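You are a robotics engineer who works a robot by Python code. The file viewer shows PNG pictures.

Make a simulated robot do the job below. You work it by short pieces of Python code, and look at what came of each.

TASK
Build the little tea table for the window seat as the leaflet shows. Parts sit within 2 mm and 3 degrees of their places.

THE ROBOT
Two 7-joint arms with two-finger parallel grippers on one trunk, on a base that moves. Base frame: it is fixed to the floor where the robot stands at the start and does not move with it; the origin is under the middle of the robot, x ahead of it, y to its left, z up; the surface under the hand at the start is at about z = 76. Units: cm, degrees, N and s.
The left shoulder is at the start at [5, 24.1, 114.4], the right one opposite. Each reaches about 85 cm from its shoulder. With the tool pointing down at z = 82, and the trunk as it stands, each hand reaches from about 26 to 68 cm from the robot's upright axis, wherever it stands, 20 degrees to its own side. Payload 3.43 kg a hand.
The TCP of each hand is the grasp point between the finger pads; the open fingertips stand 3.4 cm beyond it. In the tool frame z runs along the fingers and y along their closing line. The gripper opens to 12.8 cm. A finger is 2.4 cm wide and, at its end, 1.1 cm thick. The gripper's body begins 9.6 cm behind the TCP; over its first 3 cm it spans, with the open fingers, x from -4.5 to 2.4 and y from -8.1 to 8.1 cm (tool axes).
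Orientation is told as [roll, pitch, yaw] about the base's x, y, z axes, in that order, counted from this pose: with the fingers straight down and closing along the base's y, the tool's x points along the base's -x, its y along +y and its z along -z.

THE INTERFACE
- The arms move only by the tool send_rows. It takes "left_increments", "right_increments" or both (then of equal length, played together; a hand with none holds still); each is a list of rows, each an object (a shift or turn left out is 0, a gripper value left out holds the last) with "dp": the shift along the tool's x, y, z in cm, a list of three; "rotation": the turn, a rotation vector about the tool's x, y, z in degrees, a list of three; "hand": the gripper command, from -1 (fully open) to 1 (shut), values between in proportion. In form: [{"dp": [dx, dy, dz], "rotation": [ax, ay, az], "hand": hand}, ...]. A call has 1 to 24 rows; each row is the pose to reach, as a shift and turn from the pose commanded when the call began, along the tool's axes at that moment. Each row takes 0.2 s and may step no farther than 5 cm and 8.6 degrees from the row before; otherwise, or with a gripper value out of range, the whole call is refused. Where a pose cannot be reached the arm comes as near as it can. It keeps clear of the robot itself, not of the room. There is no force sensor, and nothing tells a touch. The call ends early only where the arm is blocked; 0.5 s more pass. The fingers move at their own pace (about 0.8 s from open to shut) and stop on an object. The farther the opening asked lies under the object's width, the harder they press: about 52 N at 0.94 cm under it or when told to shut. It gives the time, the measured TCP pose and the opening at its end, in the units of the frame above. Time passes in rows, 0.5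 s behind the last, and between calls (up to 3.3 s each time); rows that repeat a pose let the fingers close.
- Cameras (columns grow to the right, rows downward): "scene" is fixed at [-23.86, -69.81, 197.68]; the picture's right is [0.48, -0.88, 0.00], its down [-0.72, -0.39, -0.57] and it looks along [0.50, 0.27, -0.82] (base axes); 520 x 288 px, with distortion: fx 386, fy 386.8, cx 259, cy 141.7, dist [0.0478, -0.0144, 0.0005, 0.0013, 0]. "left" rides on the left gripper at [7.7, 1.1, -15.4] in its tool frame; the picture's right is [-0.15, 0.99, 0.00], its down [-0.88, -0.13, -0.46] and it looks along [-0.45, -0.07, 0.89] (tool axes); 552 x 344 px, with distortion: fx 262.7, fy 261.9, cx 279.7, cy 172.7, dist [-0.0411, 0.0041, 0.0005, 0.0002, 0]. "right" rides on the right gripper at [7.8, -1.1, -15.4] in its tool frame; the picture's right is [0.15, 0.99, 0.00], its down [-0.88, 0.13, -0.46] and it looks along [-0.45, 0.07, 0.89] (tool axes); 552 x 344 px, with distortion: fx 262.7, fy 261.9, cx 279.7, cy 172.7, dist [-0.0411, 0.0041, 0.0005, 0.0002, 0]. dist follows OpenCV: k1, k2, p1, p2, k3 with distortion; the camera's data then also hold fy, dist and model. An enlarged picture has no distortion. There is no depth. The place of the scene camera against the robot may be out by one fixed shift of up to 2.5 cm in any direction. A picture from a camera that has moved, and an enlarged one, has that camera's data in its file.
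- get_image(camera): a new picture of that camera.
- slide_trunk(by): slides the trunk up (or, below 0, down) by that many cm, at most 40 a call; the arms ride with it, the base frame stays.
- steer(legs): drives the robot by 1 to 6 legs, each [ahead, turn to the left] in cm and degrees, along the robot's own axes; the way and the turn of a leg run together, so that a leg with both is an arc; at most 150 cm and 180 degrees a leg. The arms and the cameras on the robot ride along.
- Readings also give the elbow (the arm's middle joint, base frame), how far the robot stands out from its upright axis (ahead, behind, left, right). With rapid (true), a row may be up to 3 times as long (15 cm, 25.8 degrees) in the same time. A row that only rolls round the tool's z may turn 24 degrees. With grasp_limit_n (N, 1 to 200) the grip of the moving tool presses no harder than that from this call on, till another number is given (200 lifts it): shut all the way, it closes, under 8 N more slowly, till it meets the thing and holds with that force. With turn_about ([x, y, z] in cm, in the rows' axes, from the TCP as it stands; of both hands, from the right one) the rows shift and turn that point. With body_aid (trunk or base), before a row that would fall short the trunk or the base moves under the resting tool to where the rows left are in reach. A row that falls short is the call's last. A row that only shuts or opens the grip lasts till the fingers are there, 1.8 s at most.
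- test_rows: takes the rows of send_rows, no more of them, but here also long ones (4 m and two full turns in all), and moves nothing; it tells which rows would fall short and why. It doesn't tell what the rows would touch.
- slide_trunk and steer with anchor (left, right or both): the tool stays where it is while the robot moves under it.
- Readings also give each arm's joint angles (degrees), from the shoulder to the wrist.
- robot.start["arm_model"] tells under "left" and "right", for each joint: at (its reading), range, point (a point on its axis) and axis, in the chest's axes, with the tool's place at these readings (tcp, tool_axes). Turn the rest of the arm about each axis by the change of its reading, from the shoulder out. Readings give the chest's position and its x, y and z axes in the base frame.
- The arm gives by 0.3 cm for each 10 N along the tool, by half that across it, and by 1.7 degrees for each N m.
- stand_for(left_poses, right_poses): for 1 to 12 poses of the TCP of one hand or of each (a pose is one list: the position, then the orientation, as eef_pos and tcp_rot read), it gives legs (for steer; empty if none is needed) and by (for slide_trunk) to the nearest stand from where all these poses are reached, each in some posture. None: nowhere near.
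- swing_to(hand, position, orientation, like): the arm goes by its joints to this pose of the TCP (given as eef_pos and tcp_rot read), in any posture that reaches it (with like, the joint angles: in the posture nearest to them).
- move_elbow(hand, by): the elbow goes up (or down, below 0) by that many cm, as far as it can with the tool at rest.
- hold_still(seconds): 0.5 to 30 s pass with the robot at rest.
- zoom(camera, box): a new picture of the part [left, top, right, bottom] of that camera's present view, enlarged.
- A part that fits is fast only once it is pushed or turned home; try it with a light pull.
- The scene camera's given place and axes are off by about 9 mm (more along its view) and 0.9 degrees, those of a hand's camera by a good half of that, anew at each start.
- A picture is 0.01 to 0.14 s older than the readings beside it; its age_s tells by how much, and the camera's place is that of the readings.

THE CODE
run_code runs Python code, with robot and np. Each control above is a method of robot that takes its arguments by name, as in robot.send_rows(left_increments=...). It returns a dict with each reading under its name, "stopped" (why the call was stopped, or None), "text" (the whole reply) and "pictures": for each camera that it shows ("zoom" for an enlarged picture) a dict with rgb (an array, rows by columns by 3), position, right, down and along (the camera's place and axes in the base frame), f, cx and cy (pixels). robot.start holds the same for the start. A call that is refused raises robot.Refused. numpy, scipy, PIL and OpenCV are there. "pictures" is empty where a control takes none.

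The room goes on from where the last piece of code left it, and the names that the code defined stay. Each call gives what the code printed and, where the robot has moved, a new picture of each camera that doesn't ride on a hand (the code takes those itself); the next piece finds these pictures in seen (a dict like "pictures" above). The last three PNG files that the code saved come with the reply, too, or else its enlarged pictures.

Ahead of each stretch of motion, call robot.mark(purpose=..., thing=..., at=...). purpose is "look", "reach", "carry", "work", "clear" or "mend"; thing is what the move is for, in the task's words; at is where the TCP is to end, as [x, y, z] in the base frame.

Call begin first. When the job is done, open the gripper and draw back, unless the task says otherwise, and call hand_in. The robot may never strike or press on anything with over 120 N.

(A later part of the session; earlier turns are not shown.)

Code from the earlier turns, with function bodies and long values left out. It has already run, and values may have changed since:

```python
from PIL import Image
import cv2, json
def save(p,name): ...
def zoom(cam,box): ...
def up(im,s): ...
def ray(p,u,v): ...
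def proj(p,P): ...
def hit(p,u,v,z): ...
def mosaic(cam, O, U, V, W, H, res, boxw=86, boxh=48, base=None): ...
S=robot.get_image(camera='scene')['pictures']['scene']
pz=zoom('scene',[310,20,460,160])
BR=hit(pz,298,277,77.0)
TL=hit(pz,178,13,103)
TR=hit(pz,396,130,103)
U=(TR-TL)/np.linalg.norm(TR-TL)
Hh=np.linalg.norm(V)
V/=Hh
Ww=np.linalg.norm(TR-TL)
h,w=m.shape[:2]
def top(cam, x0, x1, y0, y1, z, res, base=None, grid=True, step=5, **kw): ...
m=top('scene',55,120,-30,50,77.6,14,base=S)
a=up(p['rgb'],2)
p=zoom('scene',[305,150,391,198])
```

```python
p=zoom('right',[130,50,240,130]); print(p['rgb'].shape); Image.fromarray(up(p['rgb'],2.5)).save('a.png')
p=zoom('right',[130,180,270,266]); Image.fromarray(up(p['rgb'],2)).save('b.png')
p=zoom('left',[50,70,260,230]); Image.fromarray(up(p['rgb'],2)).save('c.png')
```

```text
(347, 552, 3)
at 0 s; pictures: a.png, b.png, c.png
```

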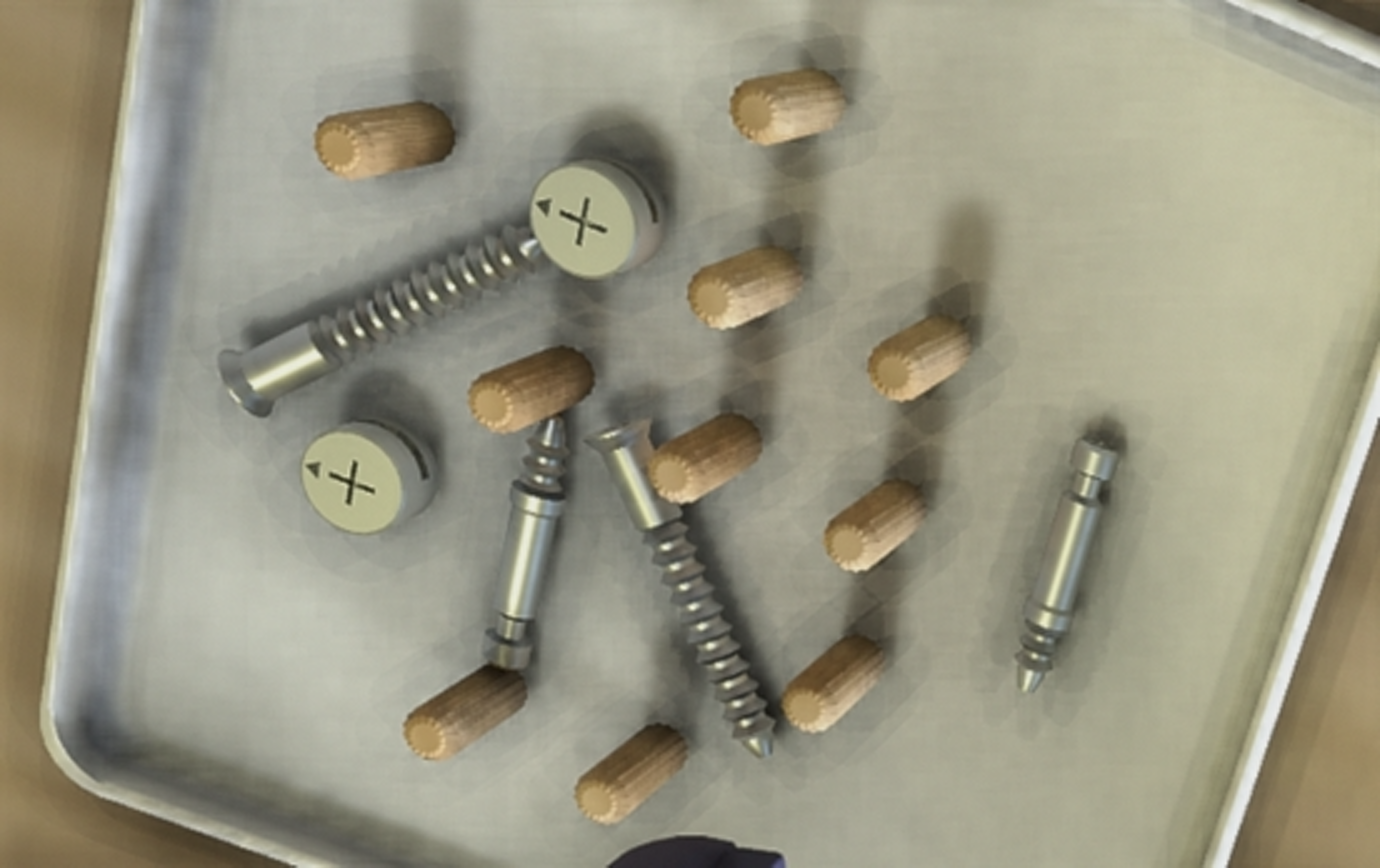

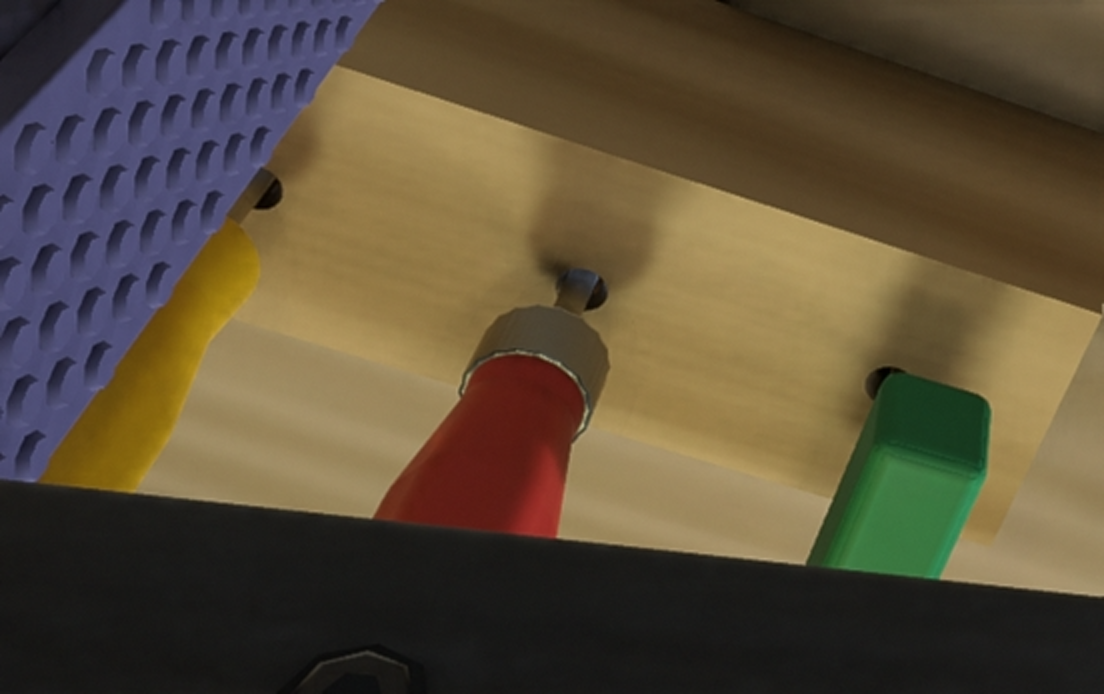

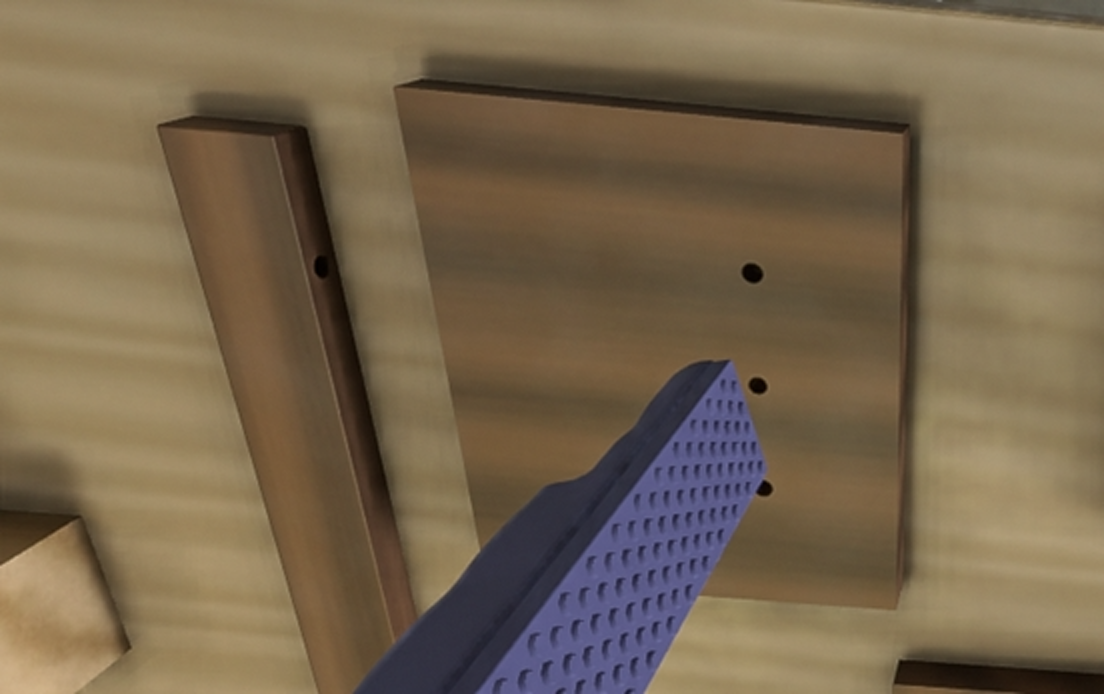

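```python
import time
L0=robot.get_image(camera='left')['pictures']['left']; R0=robot.get_image(camera='right')['pictures']['right']
m=top('left',35,75,-40,35,77.8,22,base=L0,boxw=138,boxh=86); Image.fromarray(m).save('a.png')
m=top('right',20,75,-75,5,77.8,20,base=R0,boxw=138,boxh=86); Image.fromarray(m).save('b.png')
m=top('scene',35,75,-40,35,77.8,22,base=S); Image.fromarray(m).save('c.png')
```

```text
at 0 s; pictures: a.png, b.png, c.png
```

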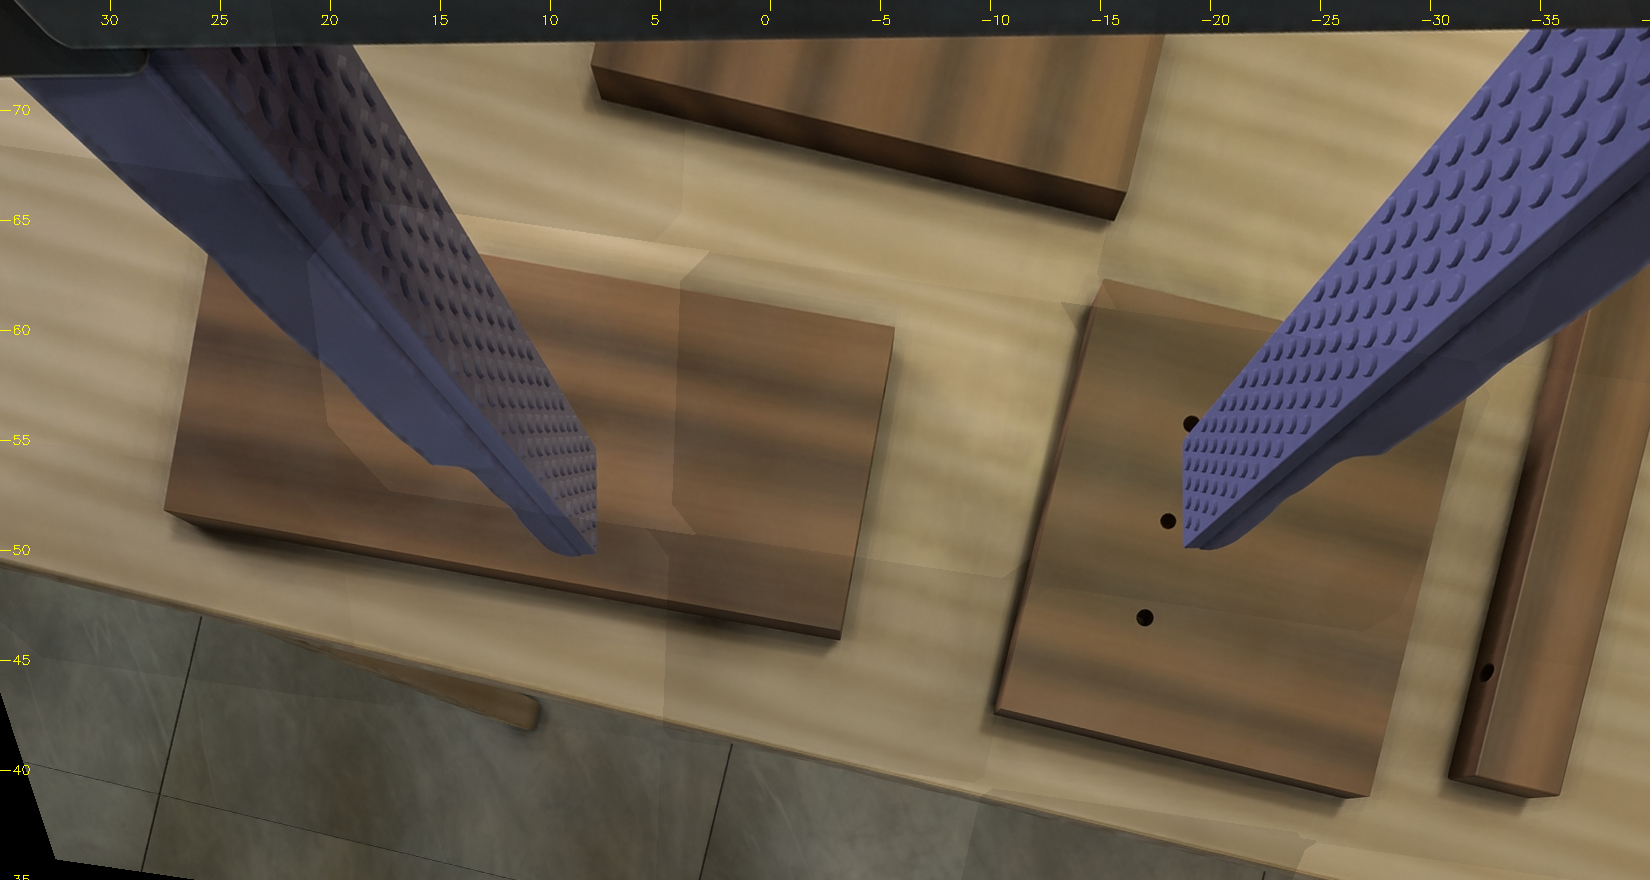

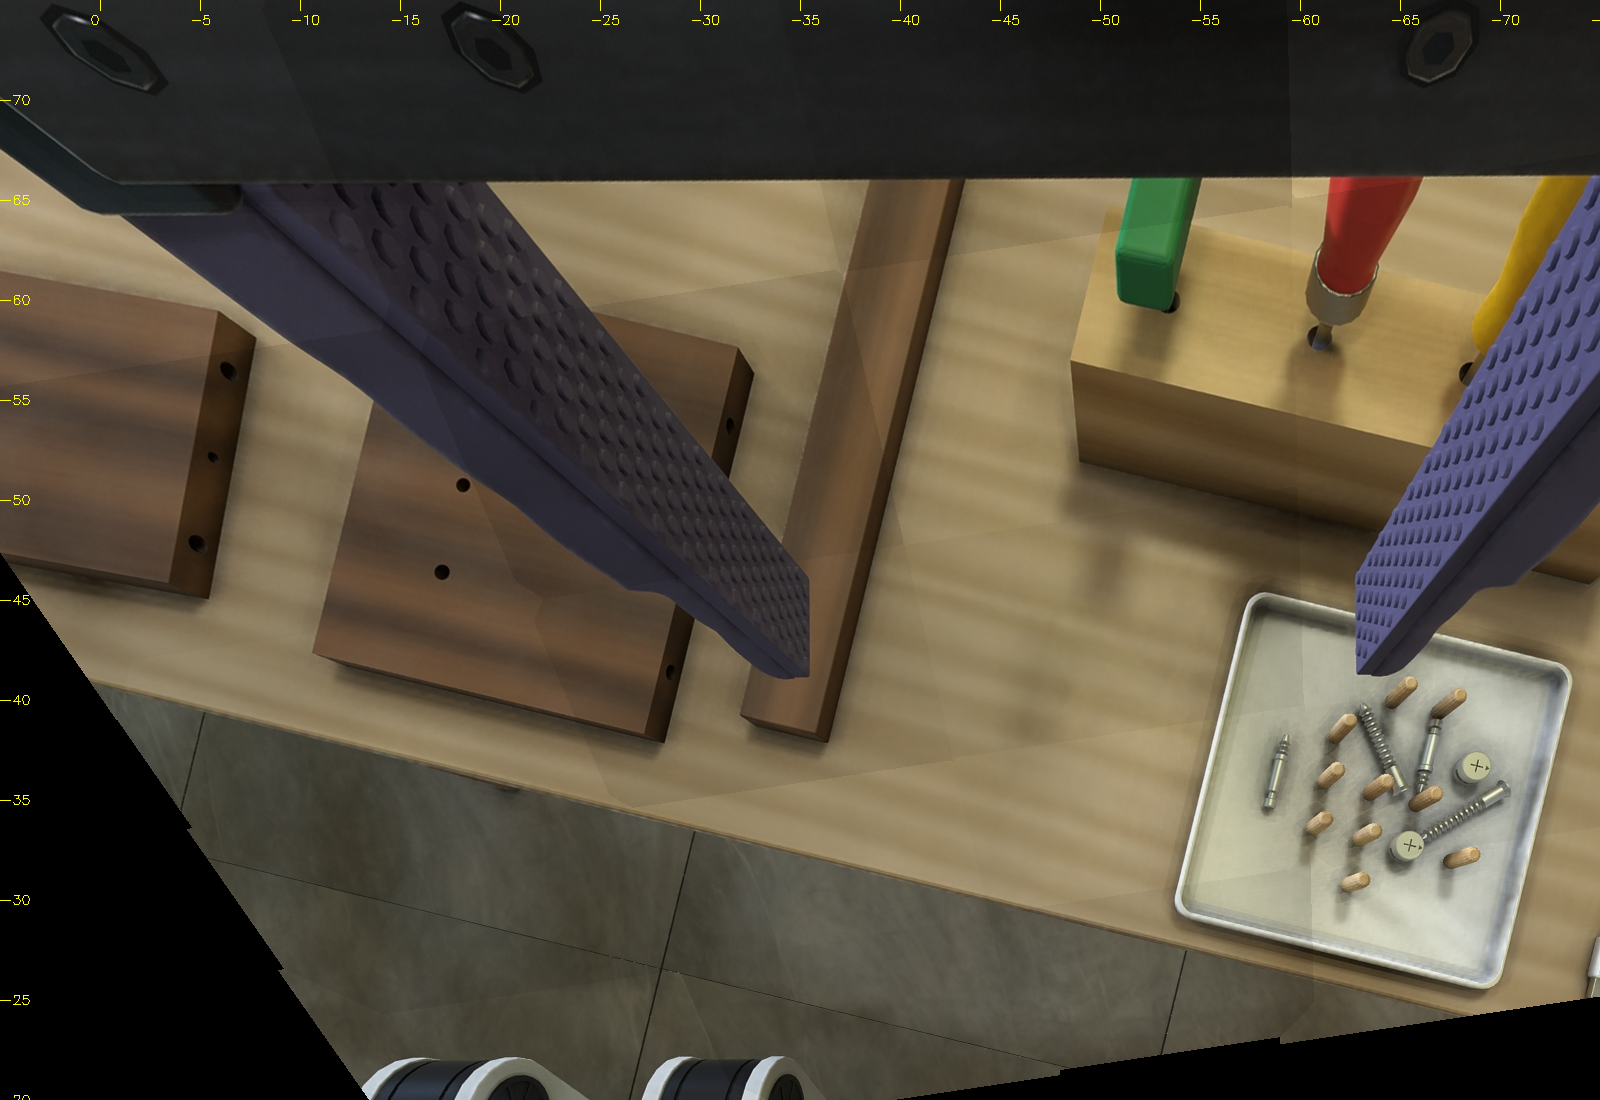

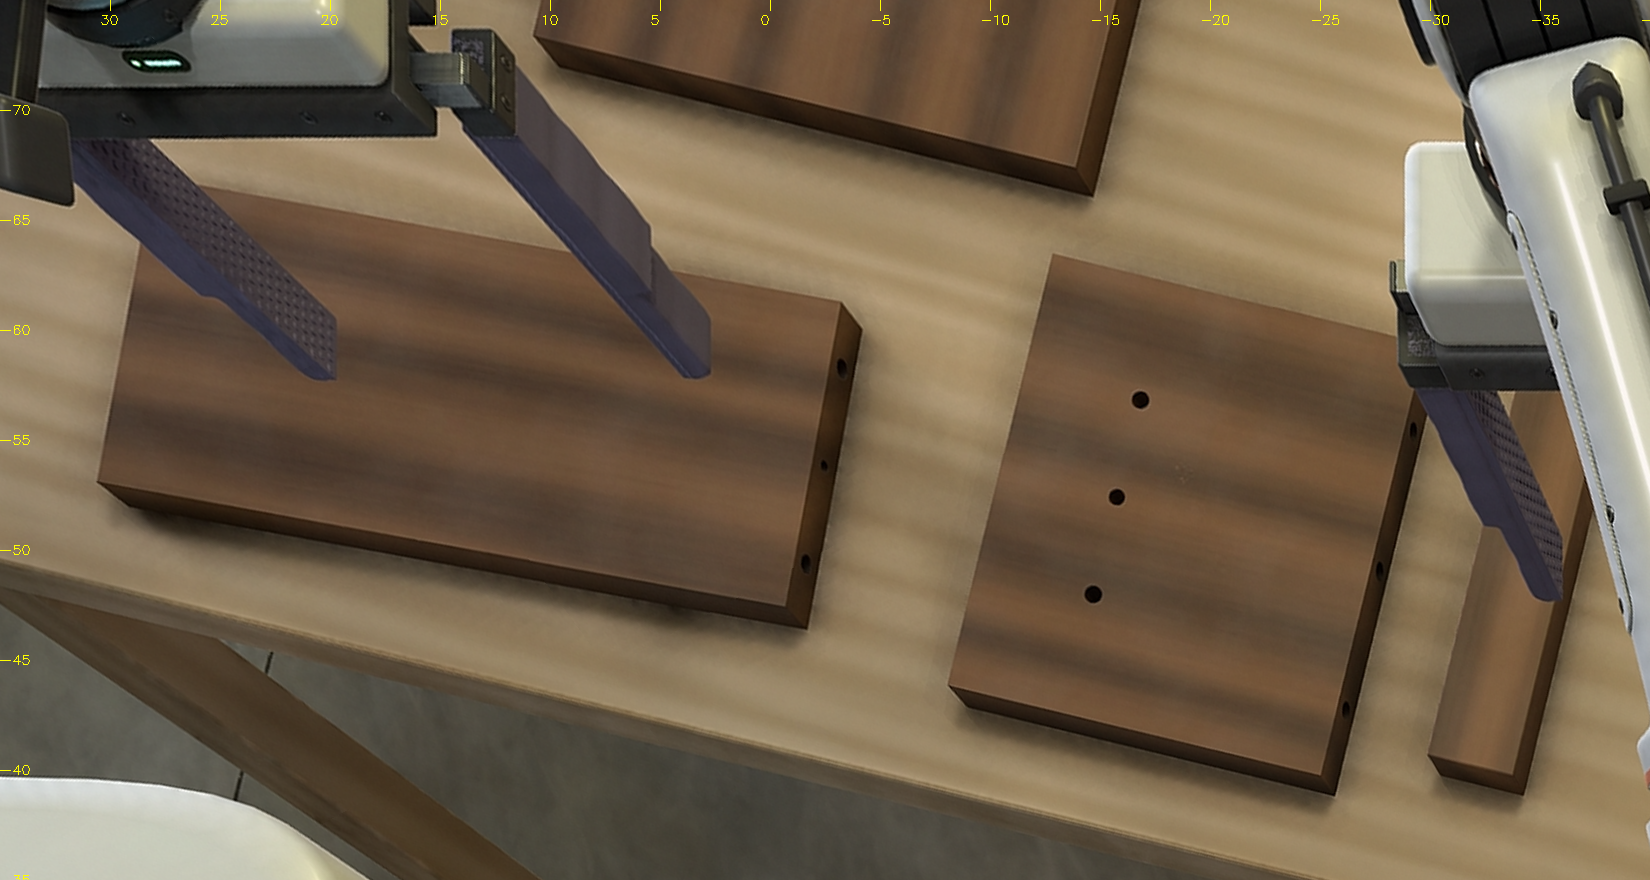

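```python
lib=r'''
import numpy as np, cv2, pickle, time
from PIL import Image
from scipy.spatial.transform import Rotation as Rot
from scipy.optimize import least_squares
A=lambda *a: np.array(a[0] if len(a)==1 else a,float)
def unit(v): v=np.array(v,float); return v/np.linalg.norm(v)
R00=np.diag([-1.,1,-1])
def rpy2R(r): return Rot.from_euler('xyz',r,degrees=True).as_matrix()@R00
def R2rpy(R): return Rot.from_matrix(R@R00.T).as_euler('xyz',degrees=True)
def rv(v): return Rot.from_rotvec(np.radians(np.array(v,float))).as_matrix()
def vr(R): return np.degrees(Rot.from_matrix(R).as_rotvec())
def camR(p):
    M=np.array([p['right'],p['down'],p['along']],float).T
    u,s,vt=np.linalg.svd(M); return u@vt
'''
open('lib0.py','w').write(lib); exec(lib)
np.set_printoptions(precision=3,suppress=True,linewidth=150)
mr=top('right',28,44,-73,-56,79.3,60,base=R0,boxw=92,boxh=57); ms=top('scene',28,44,-73,-56,79.3,60,base=S)
Image.fromarray(np.hstack([mr,ms])).save('a.png'); print(mr.shape)
```

```text
(960, 1020, 3)
at 0 s; pictures: none, as the robot has not moved
```

View /workdir/runs/start0/a.png

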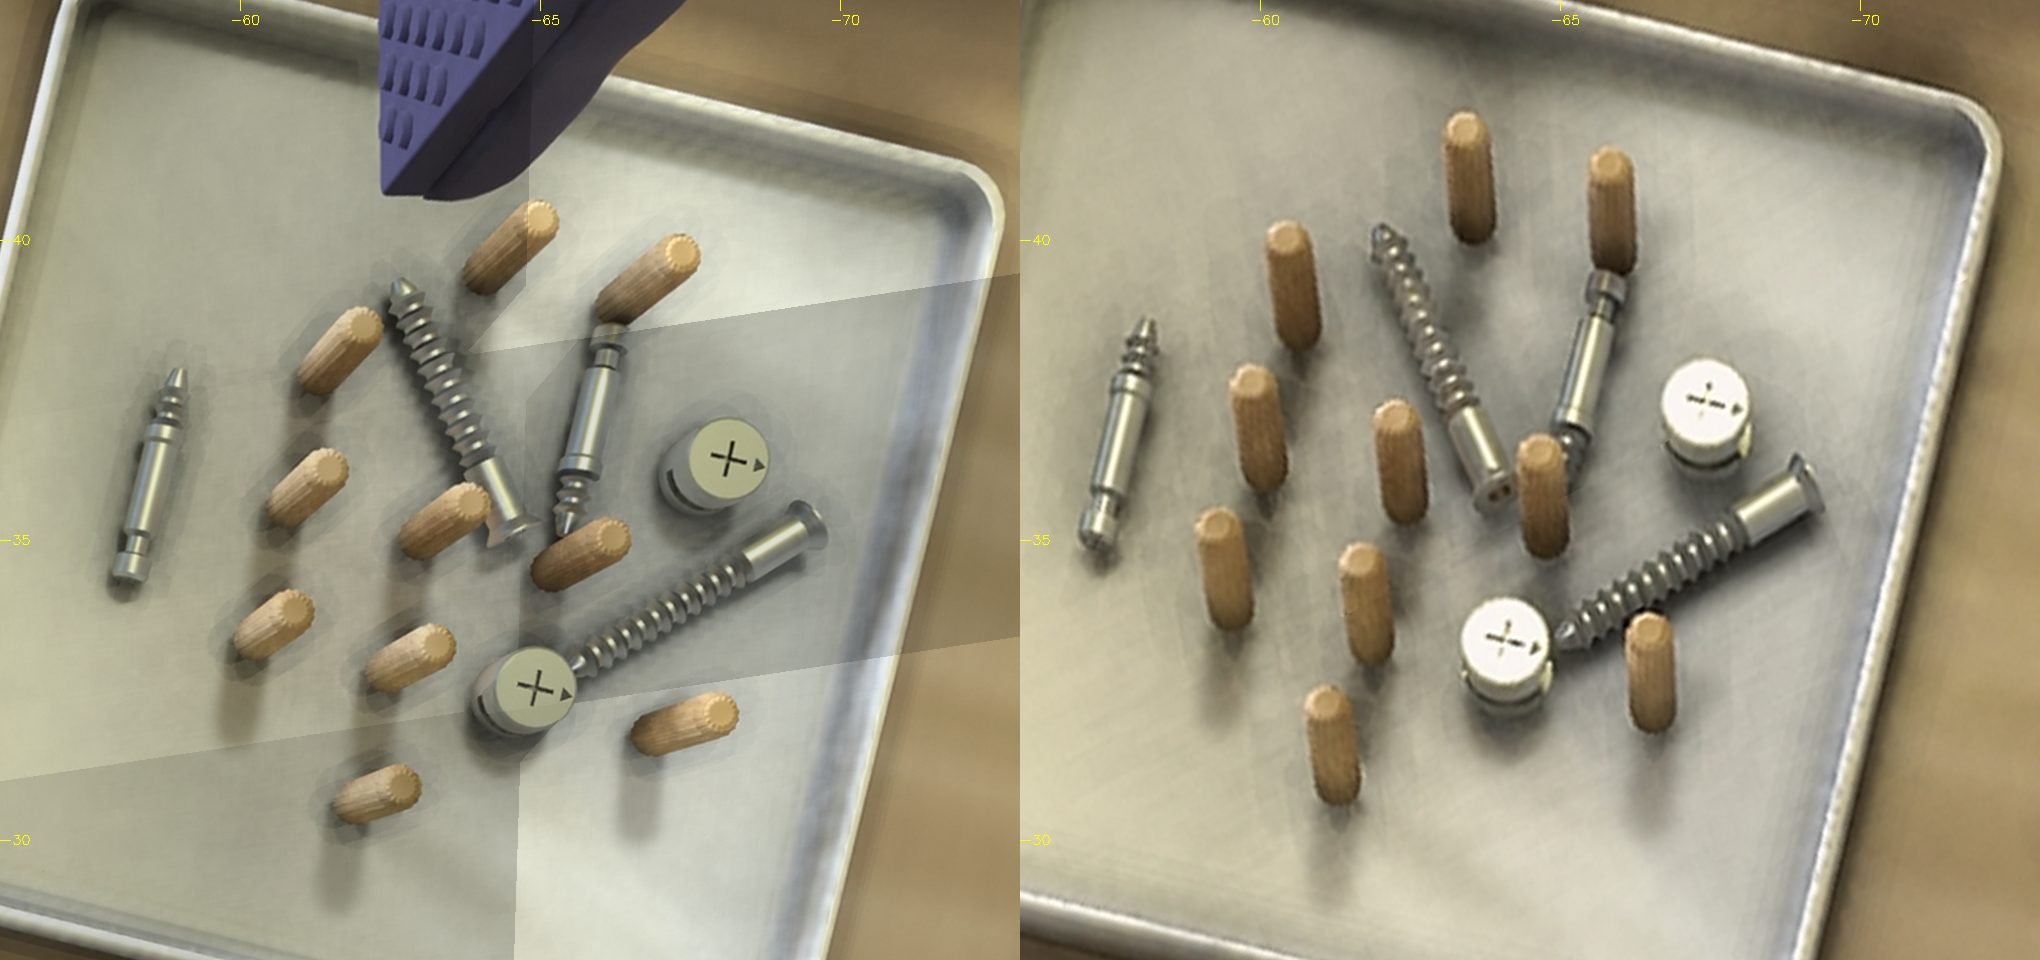

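```python
lib1=r'''
# ---- calibration store: views, observations, bundle adjustment
CAM_T={'left':A(7.7,1.1,-15.4),'right':A(7.8,-1.1,-15.4)}
def mkview(name,cam,p):
    VIEWS[name]=dict(cam=cam,o=A(p['position']),R=camR(p)); return name
def campose(cam,o,R,cal=None):
    c=(cal or CAL)[cam]; return o+R@c[:3], R@rv(c[3:])
def fix(cam,p):
    q=dict(p); o,R=campose(cam,A(p['position']),camR(p))
    q['position']=o; q['right'],q['down'],q['along']=R.T; q['raw']=p; q['cam']=cam; return q
def addobs_world(view,pid,P,sig=1.0):
    v=VIEWS[view]; d=v['R'].T@(A(P)-v['o']); OBS.append((view,pid,d[:2]/d[2],sig))
def addobs_px(view,pid,p,u,v,sig=1.0):
    p=p.get('raw',p); o,d=ray(p,u,v); addobs_world(view,pid,o+d*30,sig)
def tri(rays):
    M=np.zeros((3,3)); b=np.zeros(3)
    for o,d in rays:
        Q=np.eye(3)-np.outer(d,d); M+=Q; b+=Q@o
    P=np.linalg.solve(M,b)
    return P,[float(np.linalg.norm(np.cross(P-o,d))) for o,d in rays]
def bundle(extra=None,verbose=True,vs=0.05,vrr=0.07):
    pids=sorted({o[1] for o in OBS if o[1] not in FIXED}); vn=[v for v in VIEWS if VIEWS[v]['cam']!='scene']
    cams=['scene','left','right']
    def init(pid):
        if pid in PTS: return PTS[pid]
        rs=[]
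        for v,q,xy,s in OBS:
            if q==pid:
                o,R=campose(VIEWS[v]['cam'],VIEWS[v]['o'],VIEWS[v]['R']); rs.append((o,unit(R@A(xy[0],xy[1],1))))
        if len(rs)>1: return tri(rs)[0]
        o,d=rs[0]; return o+d*(78-o[2])/d[2]
    x0=np.concatenate([CAL[c] for c in cams]+[np.zeros(6*len(vn))]+[init(p) for p in pids])
    def unpack(x):
        cal={c:x[6*i:6*i+6] for i,c in enumerate(cams)}
        vd={v:x[18+6*i:24+6*i] for i,v in enumerate(vn)}
        k=18+6*len(vn); P={p:x[k+3*i:k+3*i+3] for i,p in enumerate(pids)}
        return cal,vd,P
    def res(x,split=False):
        cal,vd,P=unpack(x); poses={}; rel={}
        for v,w in VIEWS.items():
            o,R=campose(w['cam'],w['o'],w['R'],cal); rel[v]=(o,R)
            if v in vd: o=o+vd[v][:3]; R=R@rv(vd[v][3:])
            poses[v]=(o,R)
        r=[]
        for v,pid,xy,s in OBS:
            if pid in FIXED: X,rigid=FIXED[pid]; o,R=(rel if rigid==VIEWS[v]['cam'] else poses)[v]
            else: X=P[pid]; o,R=poses[v]
            q=R.T@(X-o); sg=(0.0004 if VIEWS[v]['cam']=='scene' else 0.001)*s
            r+=list((q[:2]/q[2]-xy)/sg)
        n=len(r)
        r+=list(cal['scene']/A(1.5,1.5,2,.7,.7,.7))
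        for c in('left','right'): r+=list(cal[c]/A(.35,.35,.45,.4,.4,.4))
        for v in vn: r+=list(vd[v]/A(vs,vs,vs,vrr,vrr,vrr))
        if extra: r+=list(extra(P))
        return (np.array(r),n) if split else np.array(r)
    s=least_squares(res,x0,loss='soft_l1',f_scale=2)
    cal,vd,P=unpack(s.x); CAL.update({c:cal[c].copy() for c in cams}); PTS.update({k:v.copy() for k,v in P.items()})
    r,n=res(s.x,True)
    if verbose:
        cov=np.linalg.pinv(s.jac.T@s.jac); sd=np.sqrt(np.diag(cov))
        for i,c in enumerate(cams): print(c,CAL[c],'+-',sd[6*i:6*i+6])
        print('rms',np.sqrt(np.mean(r[:n]**2)),'worst',[(OBS[i//2][:2],round(r[i],1)) for i in np.argsort(-abs(r[:n]))[:5]])
    return vd
'''
open('lib1.py','w').write(lib1); exec(lib1)
VIEWS={};OBS=[];PTS={};FIXED={};CAL={c:np.zeros(6) for c in('scene','left','right')}
mkview('S','scene',S);mkview('L0','left',L0);mkview('R0','right',R0)
def addtop(view,x1,y1,res,z,d,sig=1.0):
    for k,(c,r) in d.items(): addobs_world(view,k,[x1-r/res,y1-c/res,z],sig)
addtop('L0',75,35,22,77.8,dict(Ah1=(1145,618),Ah2=(1168,521),Ah3=(1191.5,424),Anl=(1000,708),Anr=(1370,796),Afl=(1105,279),Snl=(164,510),Snr=(841,632),Sfr=(895,327),Tnl=(591,65),Tnr=(1127,192),Tnlb=(601,98),Tnrb=(1114,220),Rnr=(1560,795),Rnl=(1477,775),
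   fL1=(596,553),fL2=(595,446),fL3=(1184,548),fL4=(1184,438)),1.3)
addtop('R0',75,5,20,77.8,dict(Ah1=(442,572),Ah2=(463,485),Anl=(313,653),Anr=(646,733),Anrb=(664,742),Snr=(169,584),Snrb=(209,598),Sfr=(218,311),Sfrb=(256,338),Sh3=(228,371),Sh2=(213,457),Sh1=(197,543),Rnl=(741,714),Rnr=(817,733),Rnrb=(828,742),Ae3=(730,425),Ae1=(670,672),
   fR1=(809,675),fR2=(808,577),fR3=(1358,673),fR4=(1356,573)),1.3)
addtop('S',75,35,22,77.8,dict(Ah1=(1093,594),Ah2=(1117,497),Ah3=(1140,400),Anl=(948,685),Anr=(1321,775),Anrb=(1335,795),Afl=(1053,254),Snl=(97,481),Snr=(787,606),Snrb=(807,629),Sfr=(841,302),Sfrb=(862,330),Sh3=(842,368),Sh2=(824,465),Sh1=(805,564),Tnl=(534,35),Tnlb=(557,66),Tnr=(1077,167),Tnrb=(1094,196),Rnl=(1428,755),Rnr=(1513,776),Rnrb=(1524,795),Ae3=(1413,430),Ae1=(1346,709)),1.0)
addtop('S',75,35,22,77.8,dict(fL1=(336,379),fL2=(336,317)),2.0)
dR=dict(d0=(541,217),d1=(683,252),d2=(365,323),d3=(332,465),d4=(474,499),d5=(614,535),d6=(297,606),d7=(439,641),d8=(404,782),d9=(722,710),c0=(728,459),c1=(536,688))
dS=dict(d0=(1465,127),d1=(1610,162),d2=(1288,236),d3=(1252,379),d4=(1396,414),d5=(1541,449),d6=(1217,522),d7=(1361,557),d8=(1327,701),d9=(1649,628),c0=(1706,402),c1=(1504,640))
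addtop('R0',44,-56,60,79.3,dR,0.7); addtop('S',44,-56,60,79.3,{k:(a-1020,b) for k,(a,b) in dS.items()},0.7)
CAM_R={}
for h,v,n in(('left','L0','fL'),('right','R0','fR')):
    w=VIEWS[v]; s=-1 if h=='left' else 1
    ax=robot.start['arm_model'][h]['tool_axes']; Rt=np.array(ax).T
    print(h,(Rt.T@w['R']).T)
    CAM_R[h]=Rt.T@w['R']; tcp=w['o']-Rt@CAM_T[h]; print(tcp)
    for i,(a,b) in enumerate([(1.2,6.4),(-1.2,6.4),(1.2,-6.4),(-1.2,-6.4)]): FIXED[f'{n}{i+1}']=(tcp+Rt@A(a,b,3.4),h)
def extra(P):
    r=[]
    tops=['Ah1','Ah2','Ah3','Anl','Anr','Afl','Snl','Snr','Sfr','Tnl','Tnr']; z=np.mean([P[k][2] for k in tops])
    r+=[(P[k][2]-z)/.02 for k in tops]
    bs=['Anrb','Snrb','Sfrb','Tnlb','Tnrb','Rnrb']; zb=np.mean([P[k][2] for k in bs]); r+=[(P[k][2]-zb)/.02 for k in bs]
    for k in bs: r+=list((P[k]-P[k[:-1]])[:2]/.02)
    ds=[f'd{i}' for i in range(10)]; z=np.mean([P[k][2] for k in ds]); r+=[(P[k][2]-z)/.01 for k in ds]
    return r
print(bundle(extra))
for k in PTS: print(k,PTS[k])
```

```text
left [[-0.146  0.989  0.001]
 [-0.881 -0.129 -0.456]
 [-0.451 -0.067  0.89 ]]
[ 43.948  -4.005 100.978]
right [[ 0.149  0.989  0.   ]
 [-0.88   0.132 -0.455]
 [-0.45   0.067  0.89 ]]
[ 34.652 -50.012 102.121]
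scene [ 0.049  1.914  0.557 -0.016  0.367  0.239] +- [0.447 0.358 0.304 0.152 0.19  0.091]
left [ 0.034 -0.115  0.264  0.286  0.151  0.501] +- [0.068 0.074 0.04  0.202 0.172 0.093]
right [ 0.21  -0.237  0.156 -0.17  -0.077  0.273] +- [0.054 0.068 0.044 0.182 0.132 0.105]
rms 0.41266424062105417 worst [(('R0', 'fR1'), np.float64(-1.7)), (('R0', 'fR2'), np.float64(1.7)), (('L0', 'fL1'), np.float64(-1.4)), (('R0', 'fR2'), np.float64(-1.4)), (('R0', 'fR3'), np.float64(1.2))]
{'L0': array([-0.001,  0.016, -0.008,  0.015,  0.012,  0.026]), 'R0': array([ 0.013,  0.002,  0.031, -0.017,  0.   , -0.006])}
Ae1 [ 41.794 -27.836  76.809]
Ae3 [ 54.421 -30.941  76.798]
Afl [ 62.009 -15.028  77.426]
Ah1 [ 46.66  -16.739  77.429]
Ah2 [ 51.04  -17.815  77.428]
Ah3 [ 55.412 -18.898  77.426]
Anl [ 42.628 -10.179  77.423]
Anr [ 38.506 -26.912  77.419]
Anrb [ 38.506 -26.909  75.704]
Rnl [ 39.416 -31.732  77.389]
Rnr [ 38.475 -35.52   77.319]
Rnrb [ 38.473 -35.518  75.703]
Sfr [59.896 -5.482 77.43 ]
Sfrb [59.894 -5.481 75.702]
Sh1 [48.706 -3.25  76.466]
Sh2 [53.09  -4.214 76.592]
Sh3 [57.436 -5.101 76.681]
Snl [51.996 27.96  77.426]
Snr [46.176 -2.957 77.426]
Snrb [46.182 -2.956 75.704]
Tnl [71.988  8.254 77.424]
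Tnlb [71.987  8.258 75.706]
Tnr [ 65.935 -16.072  77.423]
Tnrb [ 65.935 -16.07   75.701]
c0 [ 36.726 -68.818  77.112]
c1 [ 32.716 -65.405  77.186]
d0 [ 40.34  -64.898  78.944]
d1 [ 39.744 -67.277  78.944]
d2 [ 38.573 -61.95   78.944]
d3 [ 36.2   -61.369  78.945]
d4 [ 35.616 -63.741  78.945]
d5 [ 35.01  -66.097  78.944]
d6 [ 33.842 -60.773  78.945]
d7 [ 33.246 -63.144  78.945]
d8 [ 30.886 -62.552  78.944]
d9 [ 32.063 -67.875  78.944]
at 0 s; pictures: none, as the robot has not moved
```

```python
lib2=r'''
def zoom(cam,box):
    z=robot.zoom(camera=cam,box=[float(b) for b in box]); return fix(cam,z['pictures']['zoom'])
def shot(cam): return fix(cam,robot.get_image(camera=cam)['pictures'][cam])
def out(im,name='a.png'): Image.fromarray(np.ascontiguousarray(im)).save(name)
TH=np.radians(-13.3); UU=A(np.cos(TH),np.sin(TH),0); VV=A(-np.sin(TH),np.cos(TH),0); ZZ=A(0,0,1)
def W(u,v,z): return u*UU+v*VV+z*ZZ
def T(P): return A(A(P)@UU,A(P)@VV,P[2])
def ttop(cam,u0,u1,v0,v1,z,res,step=5,**kw):
    if cam!='scene': kw.setdefault('boxw',138); kw.setdefault('boxh',86)
    m=mosaic(cam,W(u1,v1,z),-VV,-UU,v1-v0,u1-u0,res,base=shot(cam),**kw).copy()
    for x in np.arange(np.ceil(u0/step)*step,u1,step):
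        r=int((u1-x)*res); cv2.line(m,(0,r),(10,r),(255,255,0),1); cv2.putText(m,f'{x:g}',(12,r+4),0,.45,(255,255,0),1)
    for y in np.arange(np.ceil(v0/step)*step,v1,step):
        c=int((v1-y)*res); cv2.line(m,(c,0),(c,10),(255,255,0),1); cv2.putText(m,f'{y:g}',(c-10,24),0,.45,(255,255,0),1)
    return m
'''
open('lib2.py','w').write(lib2); exec(lib2)
Sf=shot('scene'); Rf=shot('right'); Lf=shot('left')
def rawray(view,P):
    w=VIEWS[view]; d=w['R'].T@(A(P)-w['o']); o,R=campose(w['cam'],w['o'],w['R']); return o,unit(R@d)
def vline(r,xy):
    o,d=r; t=((A(xy)[:2]-o[:2])@d[:2])/(d[:2]@d[:2]); P=o+t*d; return P
hole_red,e=tri([rawray('R0',[75-338/20,5-1320/20,77.8]),rawray('S',[100-442/11,40-1072/11,77])]); print(hole_red,T(hole_red),e)
zr=hole_red[2]
def onz(r,z): o,d=r; return o+d*(z-o[2])/d[2]
hg=onz(rawray('R0',[75-302/20,5-1168/20,77.8]),zr); hy=onz(rawray('S',[100-460/11,40-1149/11,77]),zr); hb=onz(rawray('S',[100-479/11,40-1227/11,77]),zr)
for n,h,(c,r) in(('green',hg,(977,367)),('red',hole_red,(1058,329)),('yel',hy,(1145,351)),('blue',hb,(1224,362))):
    P=vline(rawray('S',[100-r/11,40-c/11,77]),h); print(n,h,T(h),P)
for k in['Snl','Snr','Sfr','Ah1','Ah2','Ah3','Anl','Anr','Afl','Tnl','Tnr','Rnl','Rnr']+[f'd{i}' for i in range(10)]: print(k,T(PTS[k]))
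out(ttop('scene',30,115,-80,62,77.43,12,boxw=130,boxh=72))
```

```text
[ 54.101 -59.676  82.527] [ 66.379 -45.63   82.527] [0.016931190482493735, 0.01693119048249128]
green [ 55.744 -53.023  82.527] [ 66.446 -38.777  82.527] [ 55.666 -52.671  89.017]
red [ 54.101 -59.676  82.527] [ 66.379 -45.63   82.527] [ 54.124 -59.844  94.882]
yel [ 52.504 -66.262  82.527] [ 66.339 -52.407  82.527] [ 52.515 -66.466  94.745]
blue [ 50.841 -72.931  82.527] [ 66.255 -59.279  82.527] [ 50.853 -72.478  95.791]
Snl [44.169 39.172 77.426]
Snr [45.618  7.745 77.426]
Sfr [59.551  8.445 77.43 ]
Ah1 [49.259 -5.556 77.429]
Ah2 [53.769 -5.596 77.428]
Ah3 [58.273 -5.644 77.426]
Anl [43.826 -0.1   77.423]
Anr [ 43.664 -17.332  77.419]
Afl [63.803 -0.359 77.426]
Tnl [68.159 24.593 77.424]
Tnr [67.864 -0.473 77.423]
Rnl [ 45.659 -21.813  77.389]
Rnr [ 45.614 -25.716  77.319]
d0 [ 54.187 -53.877  78.944]
d1 [ 54.155 -56.329  78.944]
d2 [ 51.79  -51.415  78.944]
d3 [ 49.347 -51.396  78.945]
d4 [ 49.324 -53.838  78.945]
d5 [ 49.277 -56.27   78.944]
d6 [ 46.915 -51.357  78.945]
d7 [ 46.881 -53.803  78.945]
d8 [ 44.447 -53.769  78.944]
d9 [ 46.818 -58.678  78.944]
at 0 s; pictures: a.png
```

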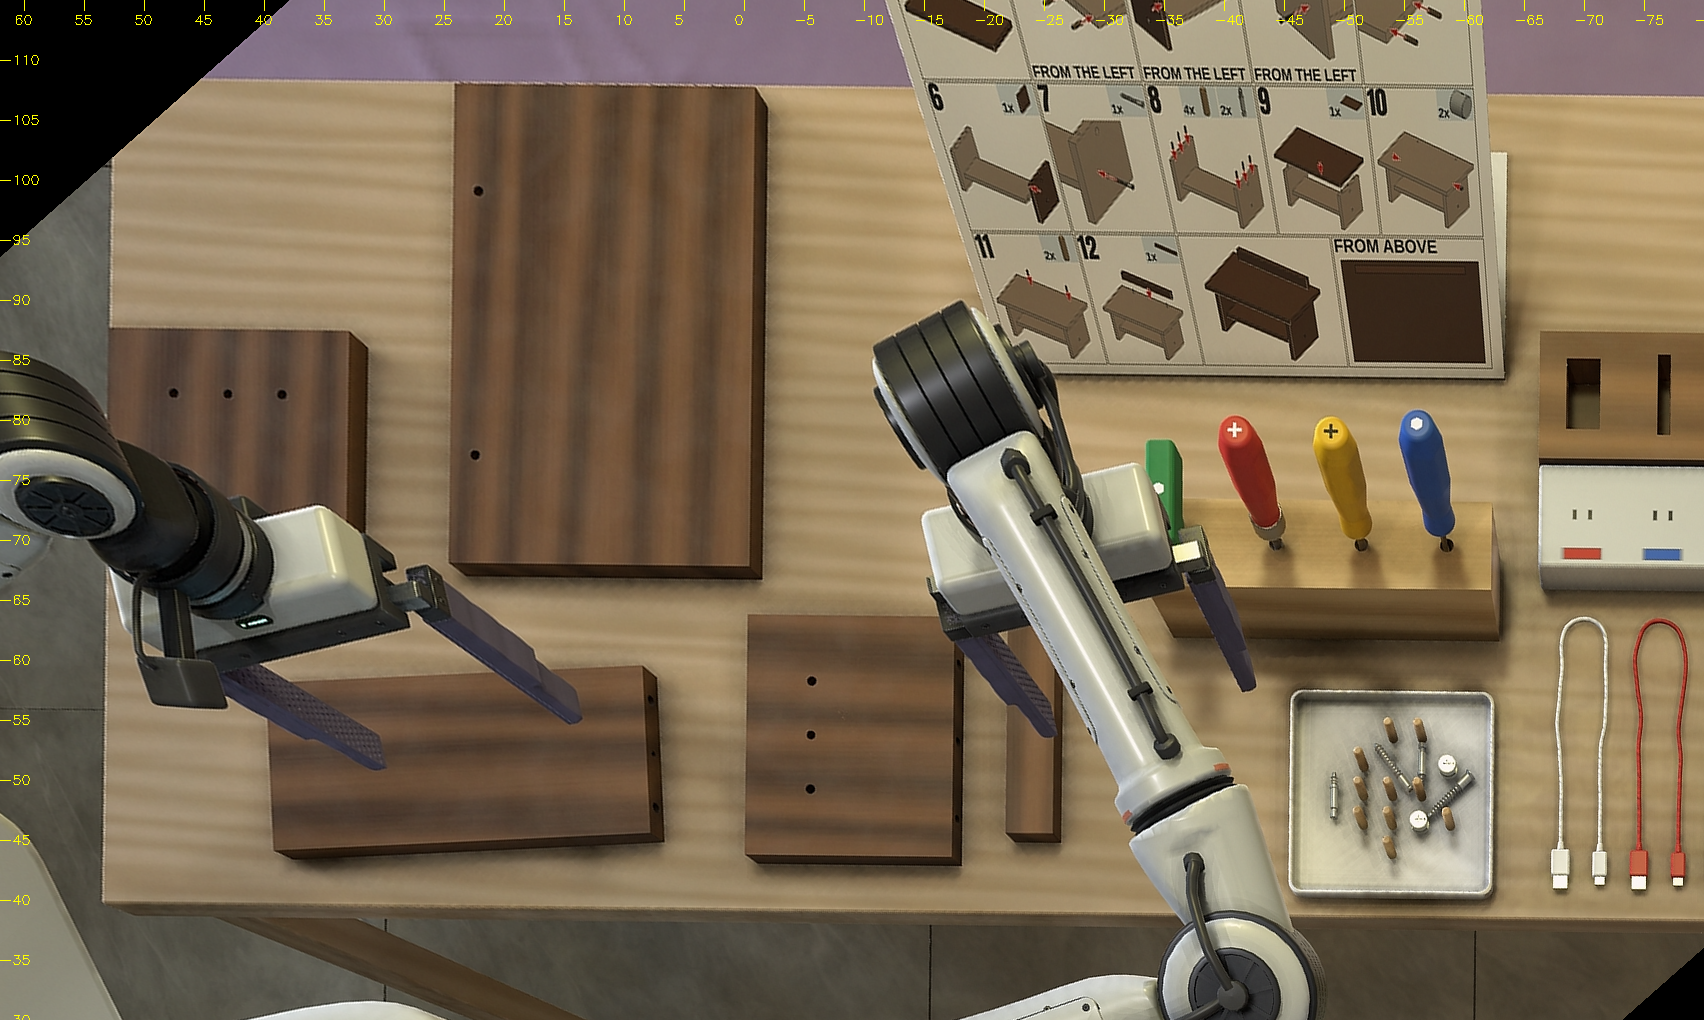

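```python
lib3=r'''
AM=robot.start['arm_model']
def fk(h,q,full=False):
    m=AM[h]; R=np.eye(3); t=np.zeros(3); pts=[]; axs=[]
    for i in range(7):
        a=unit(m['axis'][i]); p=A(m['point'][i]); pts.append(R@p+t); axs.append(R@a)
        Ri=rv(a*(q[i]-m['at'][i])); t=R@(p-Ri@p)+t; R=R@Ri
    P=R@A(m['tcp'])+t; Rt=R@A(m['tool_axes']).T
    return (P,Rt,pts,axs) if full else (P,Rt)
def ik(h,P,R,stand=(0,0,0,114.32),q0=None,n=12,allsol=False,margin=2):
    Rb=rv([0,0,stand[2]]); Pl=Rb.T@(A(P)-A(stand[0],stand[1],stand[3])); Rl=Rb.T@R
    rg=A(AM[h]['range']); lo,hi=rg[:,0]+margin,rg[:,1]-margin; rng=np.random.default_rng(0); sols=[]
    for k in range(n):
        q=np.clip(A(q0) if(q0 is not None and k==0) else (A(AM[h]['at']) if k<2 else rng.uniform(lo,hi)),lo,hi)
        for it in range(60):
            p,r,pts,axs=fk(h,q,True); e=np.r_[Pl-p,np.radians(vr(Rl@r.T))*30]
            if np.linalg.norm(e)<.03: break
            J=np.array([np.r_[np.cross(a,p-c),a*30] for a,c in zip(axs,pts)]).T
            dq=J.T@np.linalg.solve(J@J.T+.5*np.eye(6),e); blk=((q<=lo)&(dq<0))|((q>=hi)&(dq>0))
            if blk.any(): J[:,blk]=0; dq=J.T@np.linalg.solve(J@J.T+.5*np.eye(6),e)
            dq=np.degrees(dq); dq*=min(1,25/max(1e-9,abs(dq).max())); q=np.clip(q+dq,lo,hi)
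        if np.linalg.norm(e)<.1:
            sols.append(q)
            if not allsol: return q
    return sols if allsol else None
def frame(z,x):
    z=unit(z); x=A(x)-z*(A(x)@z); x=unit(x); return np.array([x,np.cross(z,x),z]).T
def down(yaw): return rpy2R([0,0,yaw])
def incs(c,poses):
    p0,R0_=c; rows=[]
    for P in poses:
        r={'dp':[float(a) for a in R0_.T@(A(P[0])-p0)],'rotation':[float(a) for a in vr(R0_.T@P[1])]}
        if len(P)>2 and P[2] is not None: r['hand']=float(P[2])
        rows.append(r)
    return rows
def test(h,poses,c=None):
    return robot.test_rows(**{h+'_increments':incs(c or CMD[h],poses)})['text']
'''
open('lib3.py','w').write(lib3); exec(lib3)
TH=np.radians(-13.85); UU=A(np.cos(TH),np.sin(TH),0); VV=A(-np.sin(TH),np.cos(TH),0)
CMD={'left':(A(43.88,-4.09,100.96),np.array(R00)),'right':(A(34.68,-50.14,102.08),np.array(R00))}
for k in['Snl','Snr','Sfr','Ah1','Ah2','Ah3','Anl','Anr','Afl','Tnl','Tnr','Rnl','Rnr']: print(k,T(PTS[k]))
# table edge from left cam picture
for c,r in((0,562),(480,680),(1000,797),(1330,878)): print('edge',T(onz(rawray('L0',[75-r/22,35-c/22,77.8]),75.7)))
for c,r in((90,680),(800,855),(1400,1000)): print('edgeR',T(onz(rawray('R0',[75-r/20,5-c/20,77.8]),75.7)))
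for sx in(1,-1):
    Rp=frame(UU,sx*VV)
    print(sx,[np.round(q) for q in ik('left',W(36.5,24,76.6),Rp,allsol=True,n=10)])
    print(test('left',[(W(45,24,100),down(-14)),(W(33,24,90),frame(UU-ZZ,sx*VV)),(W(30,24,76.6),Rp),(W(36.5,24,76.6),Rp)]))
```

```text
Snl [43.791 39.594 77.426]
Snr [45.541  8.183 77.426]
Sfr [59.467  9.016 77.43 ]
Ah1 [49.31  -5.083 77.429]
Ah2 [53.82  -5.079 77.428]
Ah3 [58.325 -5.084 77.426]
Anl [43.825  0.321 77.423]
Anr [ 43.828 -16.912  77.419]
Afl [63.803  0.253 77.426]
Tnl [67.919 25.246 77.424]
Tnr [67.866  0.179 77.423]
Rnl [ 45.866 -21.374  77.389]
Rnr [ 45.859 -25.277  77.319]
edge [39.902 48.176 75.7  ]
edge [39.749 24.46  75.7  ]
edge [40.085 -0.931 75.7  ]
edge [ 39.985 -17.023  75.7  ]
edgeR [39.919 13.172 75.7  ]
edgeR [ 39.733 -25.238  75.7  ]
edgeR [ 39.722 -57.549  75.7  ]
1 [array([  58.,   30., -143.,  105.,  -55., -101.,   44.]), array([  58.,   30., -143.,  105.,  -55., -101.,   44.]), array([ -23.,   26.,  -31.,  105.,   63.,   28., -141.]), array([ -30.,   11.,  -16.,  105., -162.,  -17.,   74.])]
left hand would fall short: row 2, 3, 4 (row 2: joint 4 at its end (1 is at the shoulder); short by 3.2 cm and 19.0 degrees; another posture of the arm reaches the last pose; with body_aid the robot looks for a place from which the rows are in reach)
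-1 [array([-32., -15.,   5., 105., -64.,  29., 140.]), array([-32., -15.,   5., 105., -64.,  29., 140.]), array([ -23.,   26.,  -32.,  105., -117.,  -29., -141.]), array([-32., -10.,   1., 105., -55.,  25., 134.]), array([ -23.,   26.,  -32.,  105., -117.,  -29., -141.]), array([ -23.,   25.,  -30.,  105., -119.,  -27., -140.]), array([ -23.,   26.,  -32.,  105., -117.,  -28., -141.]), array([  52.,   36., -133.,  105.,  -62.,  -94., -140.])]
left hand would fall short: row 2, 3, 4 (row 2: joint 4 at its end (1 is at the shoulder); short by 3.2 cm and 20.0 degrees; another posture of the arm reaches the last pose; with body_aid the robot looks for a place from which the rows are in reach)
at 0 s; pictures: scene
```

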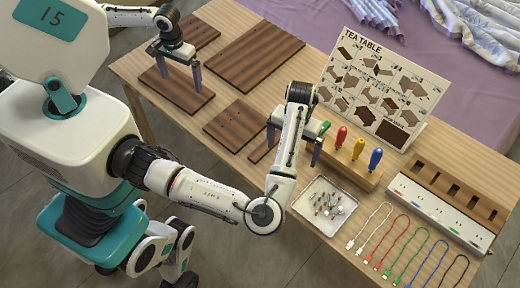

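```python
Y0=-13.85
def rollu(R,phi): return rv(UU*phi)@R   # +phi: right end (-v) goes down
for sx in(1,-1):
    Rp=frame(UU,sx*VV); Rd=down(Y0)
    def sl(a,b,t): return rv(vr(b@a.T)*t)@a
    seq=[(W(60.6,24.7,86),Rd),(W(60.6,24.7,79.5),Rd),(W(49,24.7,79.5),Rd),(W(48,24.7,85),sl(Rd,Rp,.1)),(W(38,23,87),sl(Rd,Rp,.45)),(W(29,21.7,82),sl(Rd,Rp,.8)),(W(29,21.7,76.6),Rp),(W(36.2,21.7,76.6),Rp),
     (W(38,20,86),Rp),(W(46,10,97),rollu(Rp,-60)),(W(48.5,7,94.5),rollu(Rp,-90)),(W(48.5,3,100),rollu(Rp,-45)),(W(48.5,0,100),rollu(Rp,0)),(W(48.5,-3,98),rollu(Rp,45)),(W(49,-5,91),rollu(Rp,90))]
    print(sx,test('left',seq))
    for P,R in seq[7:]:
        s=ik('left',P,R,allsol=True,n=8); print(T(P),[list(np.round(q).astype(int)) for q in s[:4]].__repr__().replace('np.int64',''))
```

```text
1 left hand would fall short: row 1, 2, 6, 7, 8, 9, 10, 15 (row 1: the arm is stretched; short by 0.7 cm and 0.0 degrees; another posture of the arm reaches the last pose; with body_aid the robot looks for a place from which the rows are in reach)
[36.2 21.7 76.6] [[(57), (26), (-143), (105), (-53), (-104), (43)], [(57), (26), (-143), (105), (-53), (-104), (43)], [(-22), (24), (-35), (105), (65), (30), (-145)], [(-31), (8), (-18), (105), (-162), (-17), (70)]]
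[38. 20. 86.] [[(73), (24), (-145), (123), (-44), (-108), (36)], [(73), (24), (-145), (123), (-44), (-108), (36)], [(-33), (-1), (-16), (123), (-158), (1), (59)]]
[46. 10. 97.] [[(100), (-1), (-136), (123), (-3), (-107), (106)], [(100), (-1), (-136), (123), (-3), (-107), (106)]]
[48.5  7.  94.5] [[(87), (2), (-128), (113), (-12), (-102), (124)], [(87), (2), (-128), (113), (-12), (-102), (124)]]
[ 48.5   3.  100. ] [[(109), (-14), (-131), (114), (14), (-101), (95)], [(109), (-14), (-131), (114), (14), (-101), (95)], [(115), (-20), (-135), (114), (-159), (99), (-76)]]
[ 48.5   0.  100. ] [[(111), (-21), (-131), (110), (19), (-100), (52)], [(111), (-21), (-131), (110), (19), (-100), (52)]]
[48.5 -3.  98. ] [[(99), (-20), (-127), (103), (11), (-103), (-3)], [(99), (-20), (-127), (103), (11), (-103), (-3)]]
[49. -5. 91.] [[(-4), (-21), (-51), (90), (-88), (-37), (-113)]]
-1 left hand would fall short: row 1, 2, 7, 8, 9, 10 (row 1: the arm is stretched; short by 0.7 cm and 0.0 degrees; another posture of the arm reaches the last pose; with body_aid the robot looks for a place from which the rows are in reach)
[36.2 21.7 76.6] [[(-34), (-19), (4), (105), (-64), (30), (136)], [(-34), (-19), (4), (105), (-64), (30), (136)], [(-23), (23), (-33), (105), (-118), (-29), (-144)], [(-34), (-14), (0), (105), (-57), (26), (131)]]
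[38. 20. 86.] [[(-28), (14), (-26), (123), (-81), (-15), (170)], [(-28), (14), (-26), (123), (-81), (-15), (170)], [(-32), (4), (-19), (123), (-75), (-5), (158)], [(-34), (-4), (-15), (123), (-111), (4), (-170)]]
[46. 10. 97.] [[(-14), (-12), (-36), (123), (-43), (-30), (170)], [(-14), (-12), (-36), (123), (-43), (-30), (170)], [(-3), (1), (-45), (123), (-50), (-42), (-170)]]
[48.5  7.  94.5] [[(-15), (-21), (-34), (113), (-48), (-20), (-161)]]
[ 48.5   3.  100. ] [[(-1), (-15), (-48), (114), (-56), (-43), (170)], [(-1), (-15), (-48), (114), (-56), (-43), (170)], [(25), (2), (-66), (114), (-50), (-68), (-168)]]
[ 48.5   0.  100. ] [[(54), (2), (-90), (110), (-35), (-91), (170)], [(54), (2), (-90), (110), (-35), (-91), (170)]]
[48.5 -3.  98. ] [[(81), (-10), (-115), (103), (-10), (-103), (156)], [(81), (-10), (-115), (103), (-10), (-103), (156)]]
[49. -5. 91.] [[(81), (-21), (-129), (90), (-2), (-101), (126)], [(81), (-21), (-129), (90), (-2), (-101), (126)]]
at 0 s; pictures: scene
```

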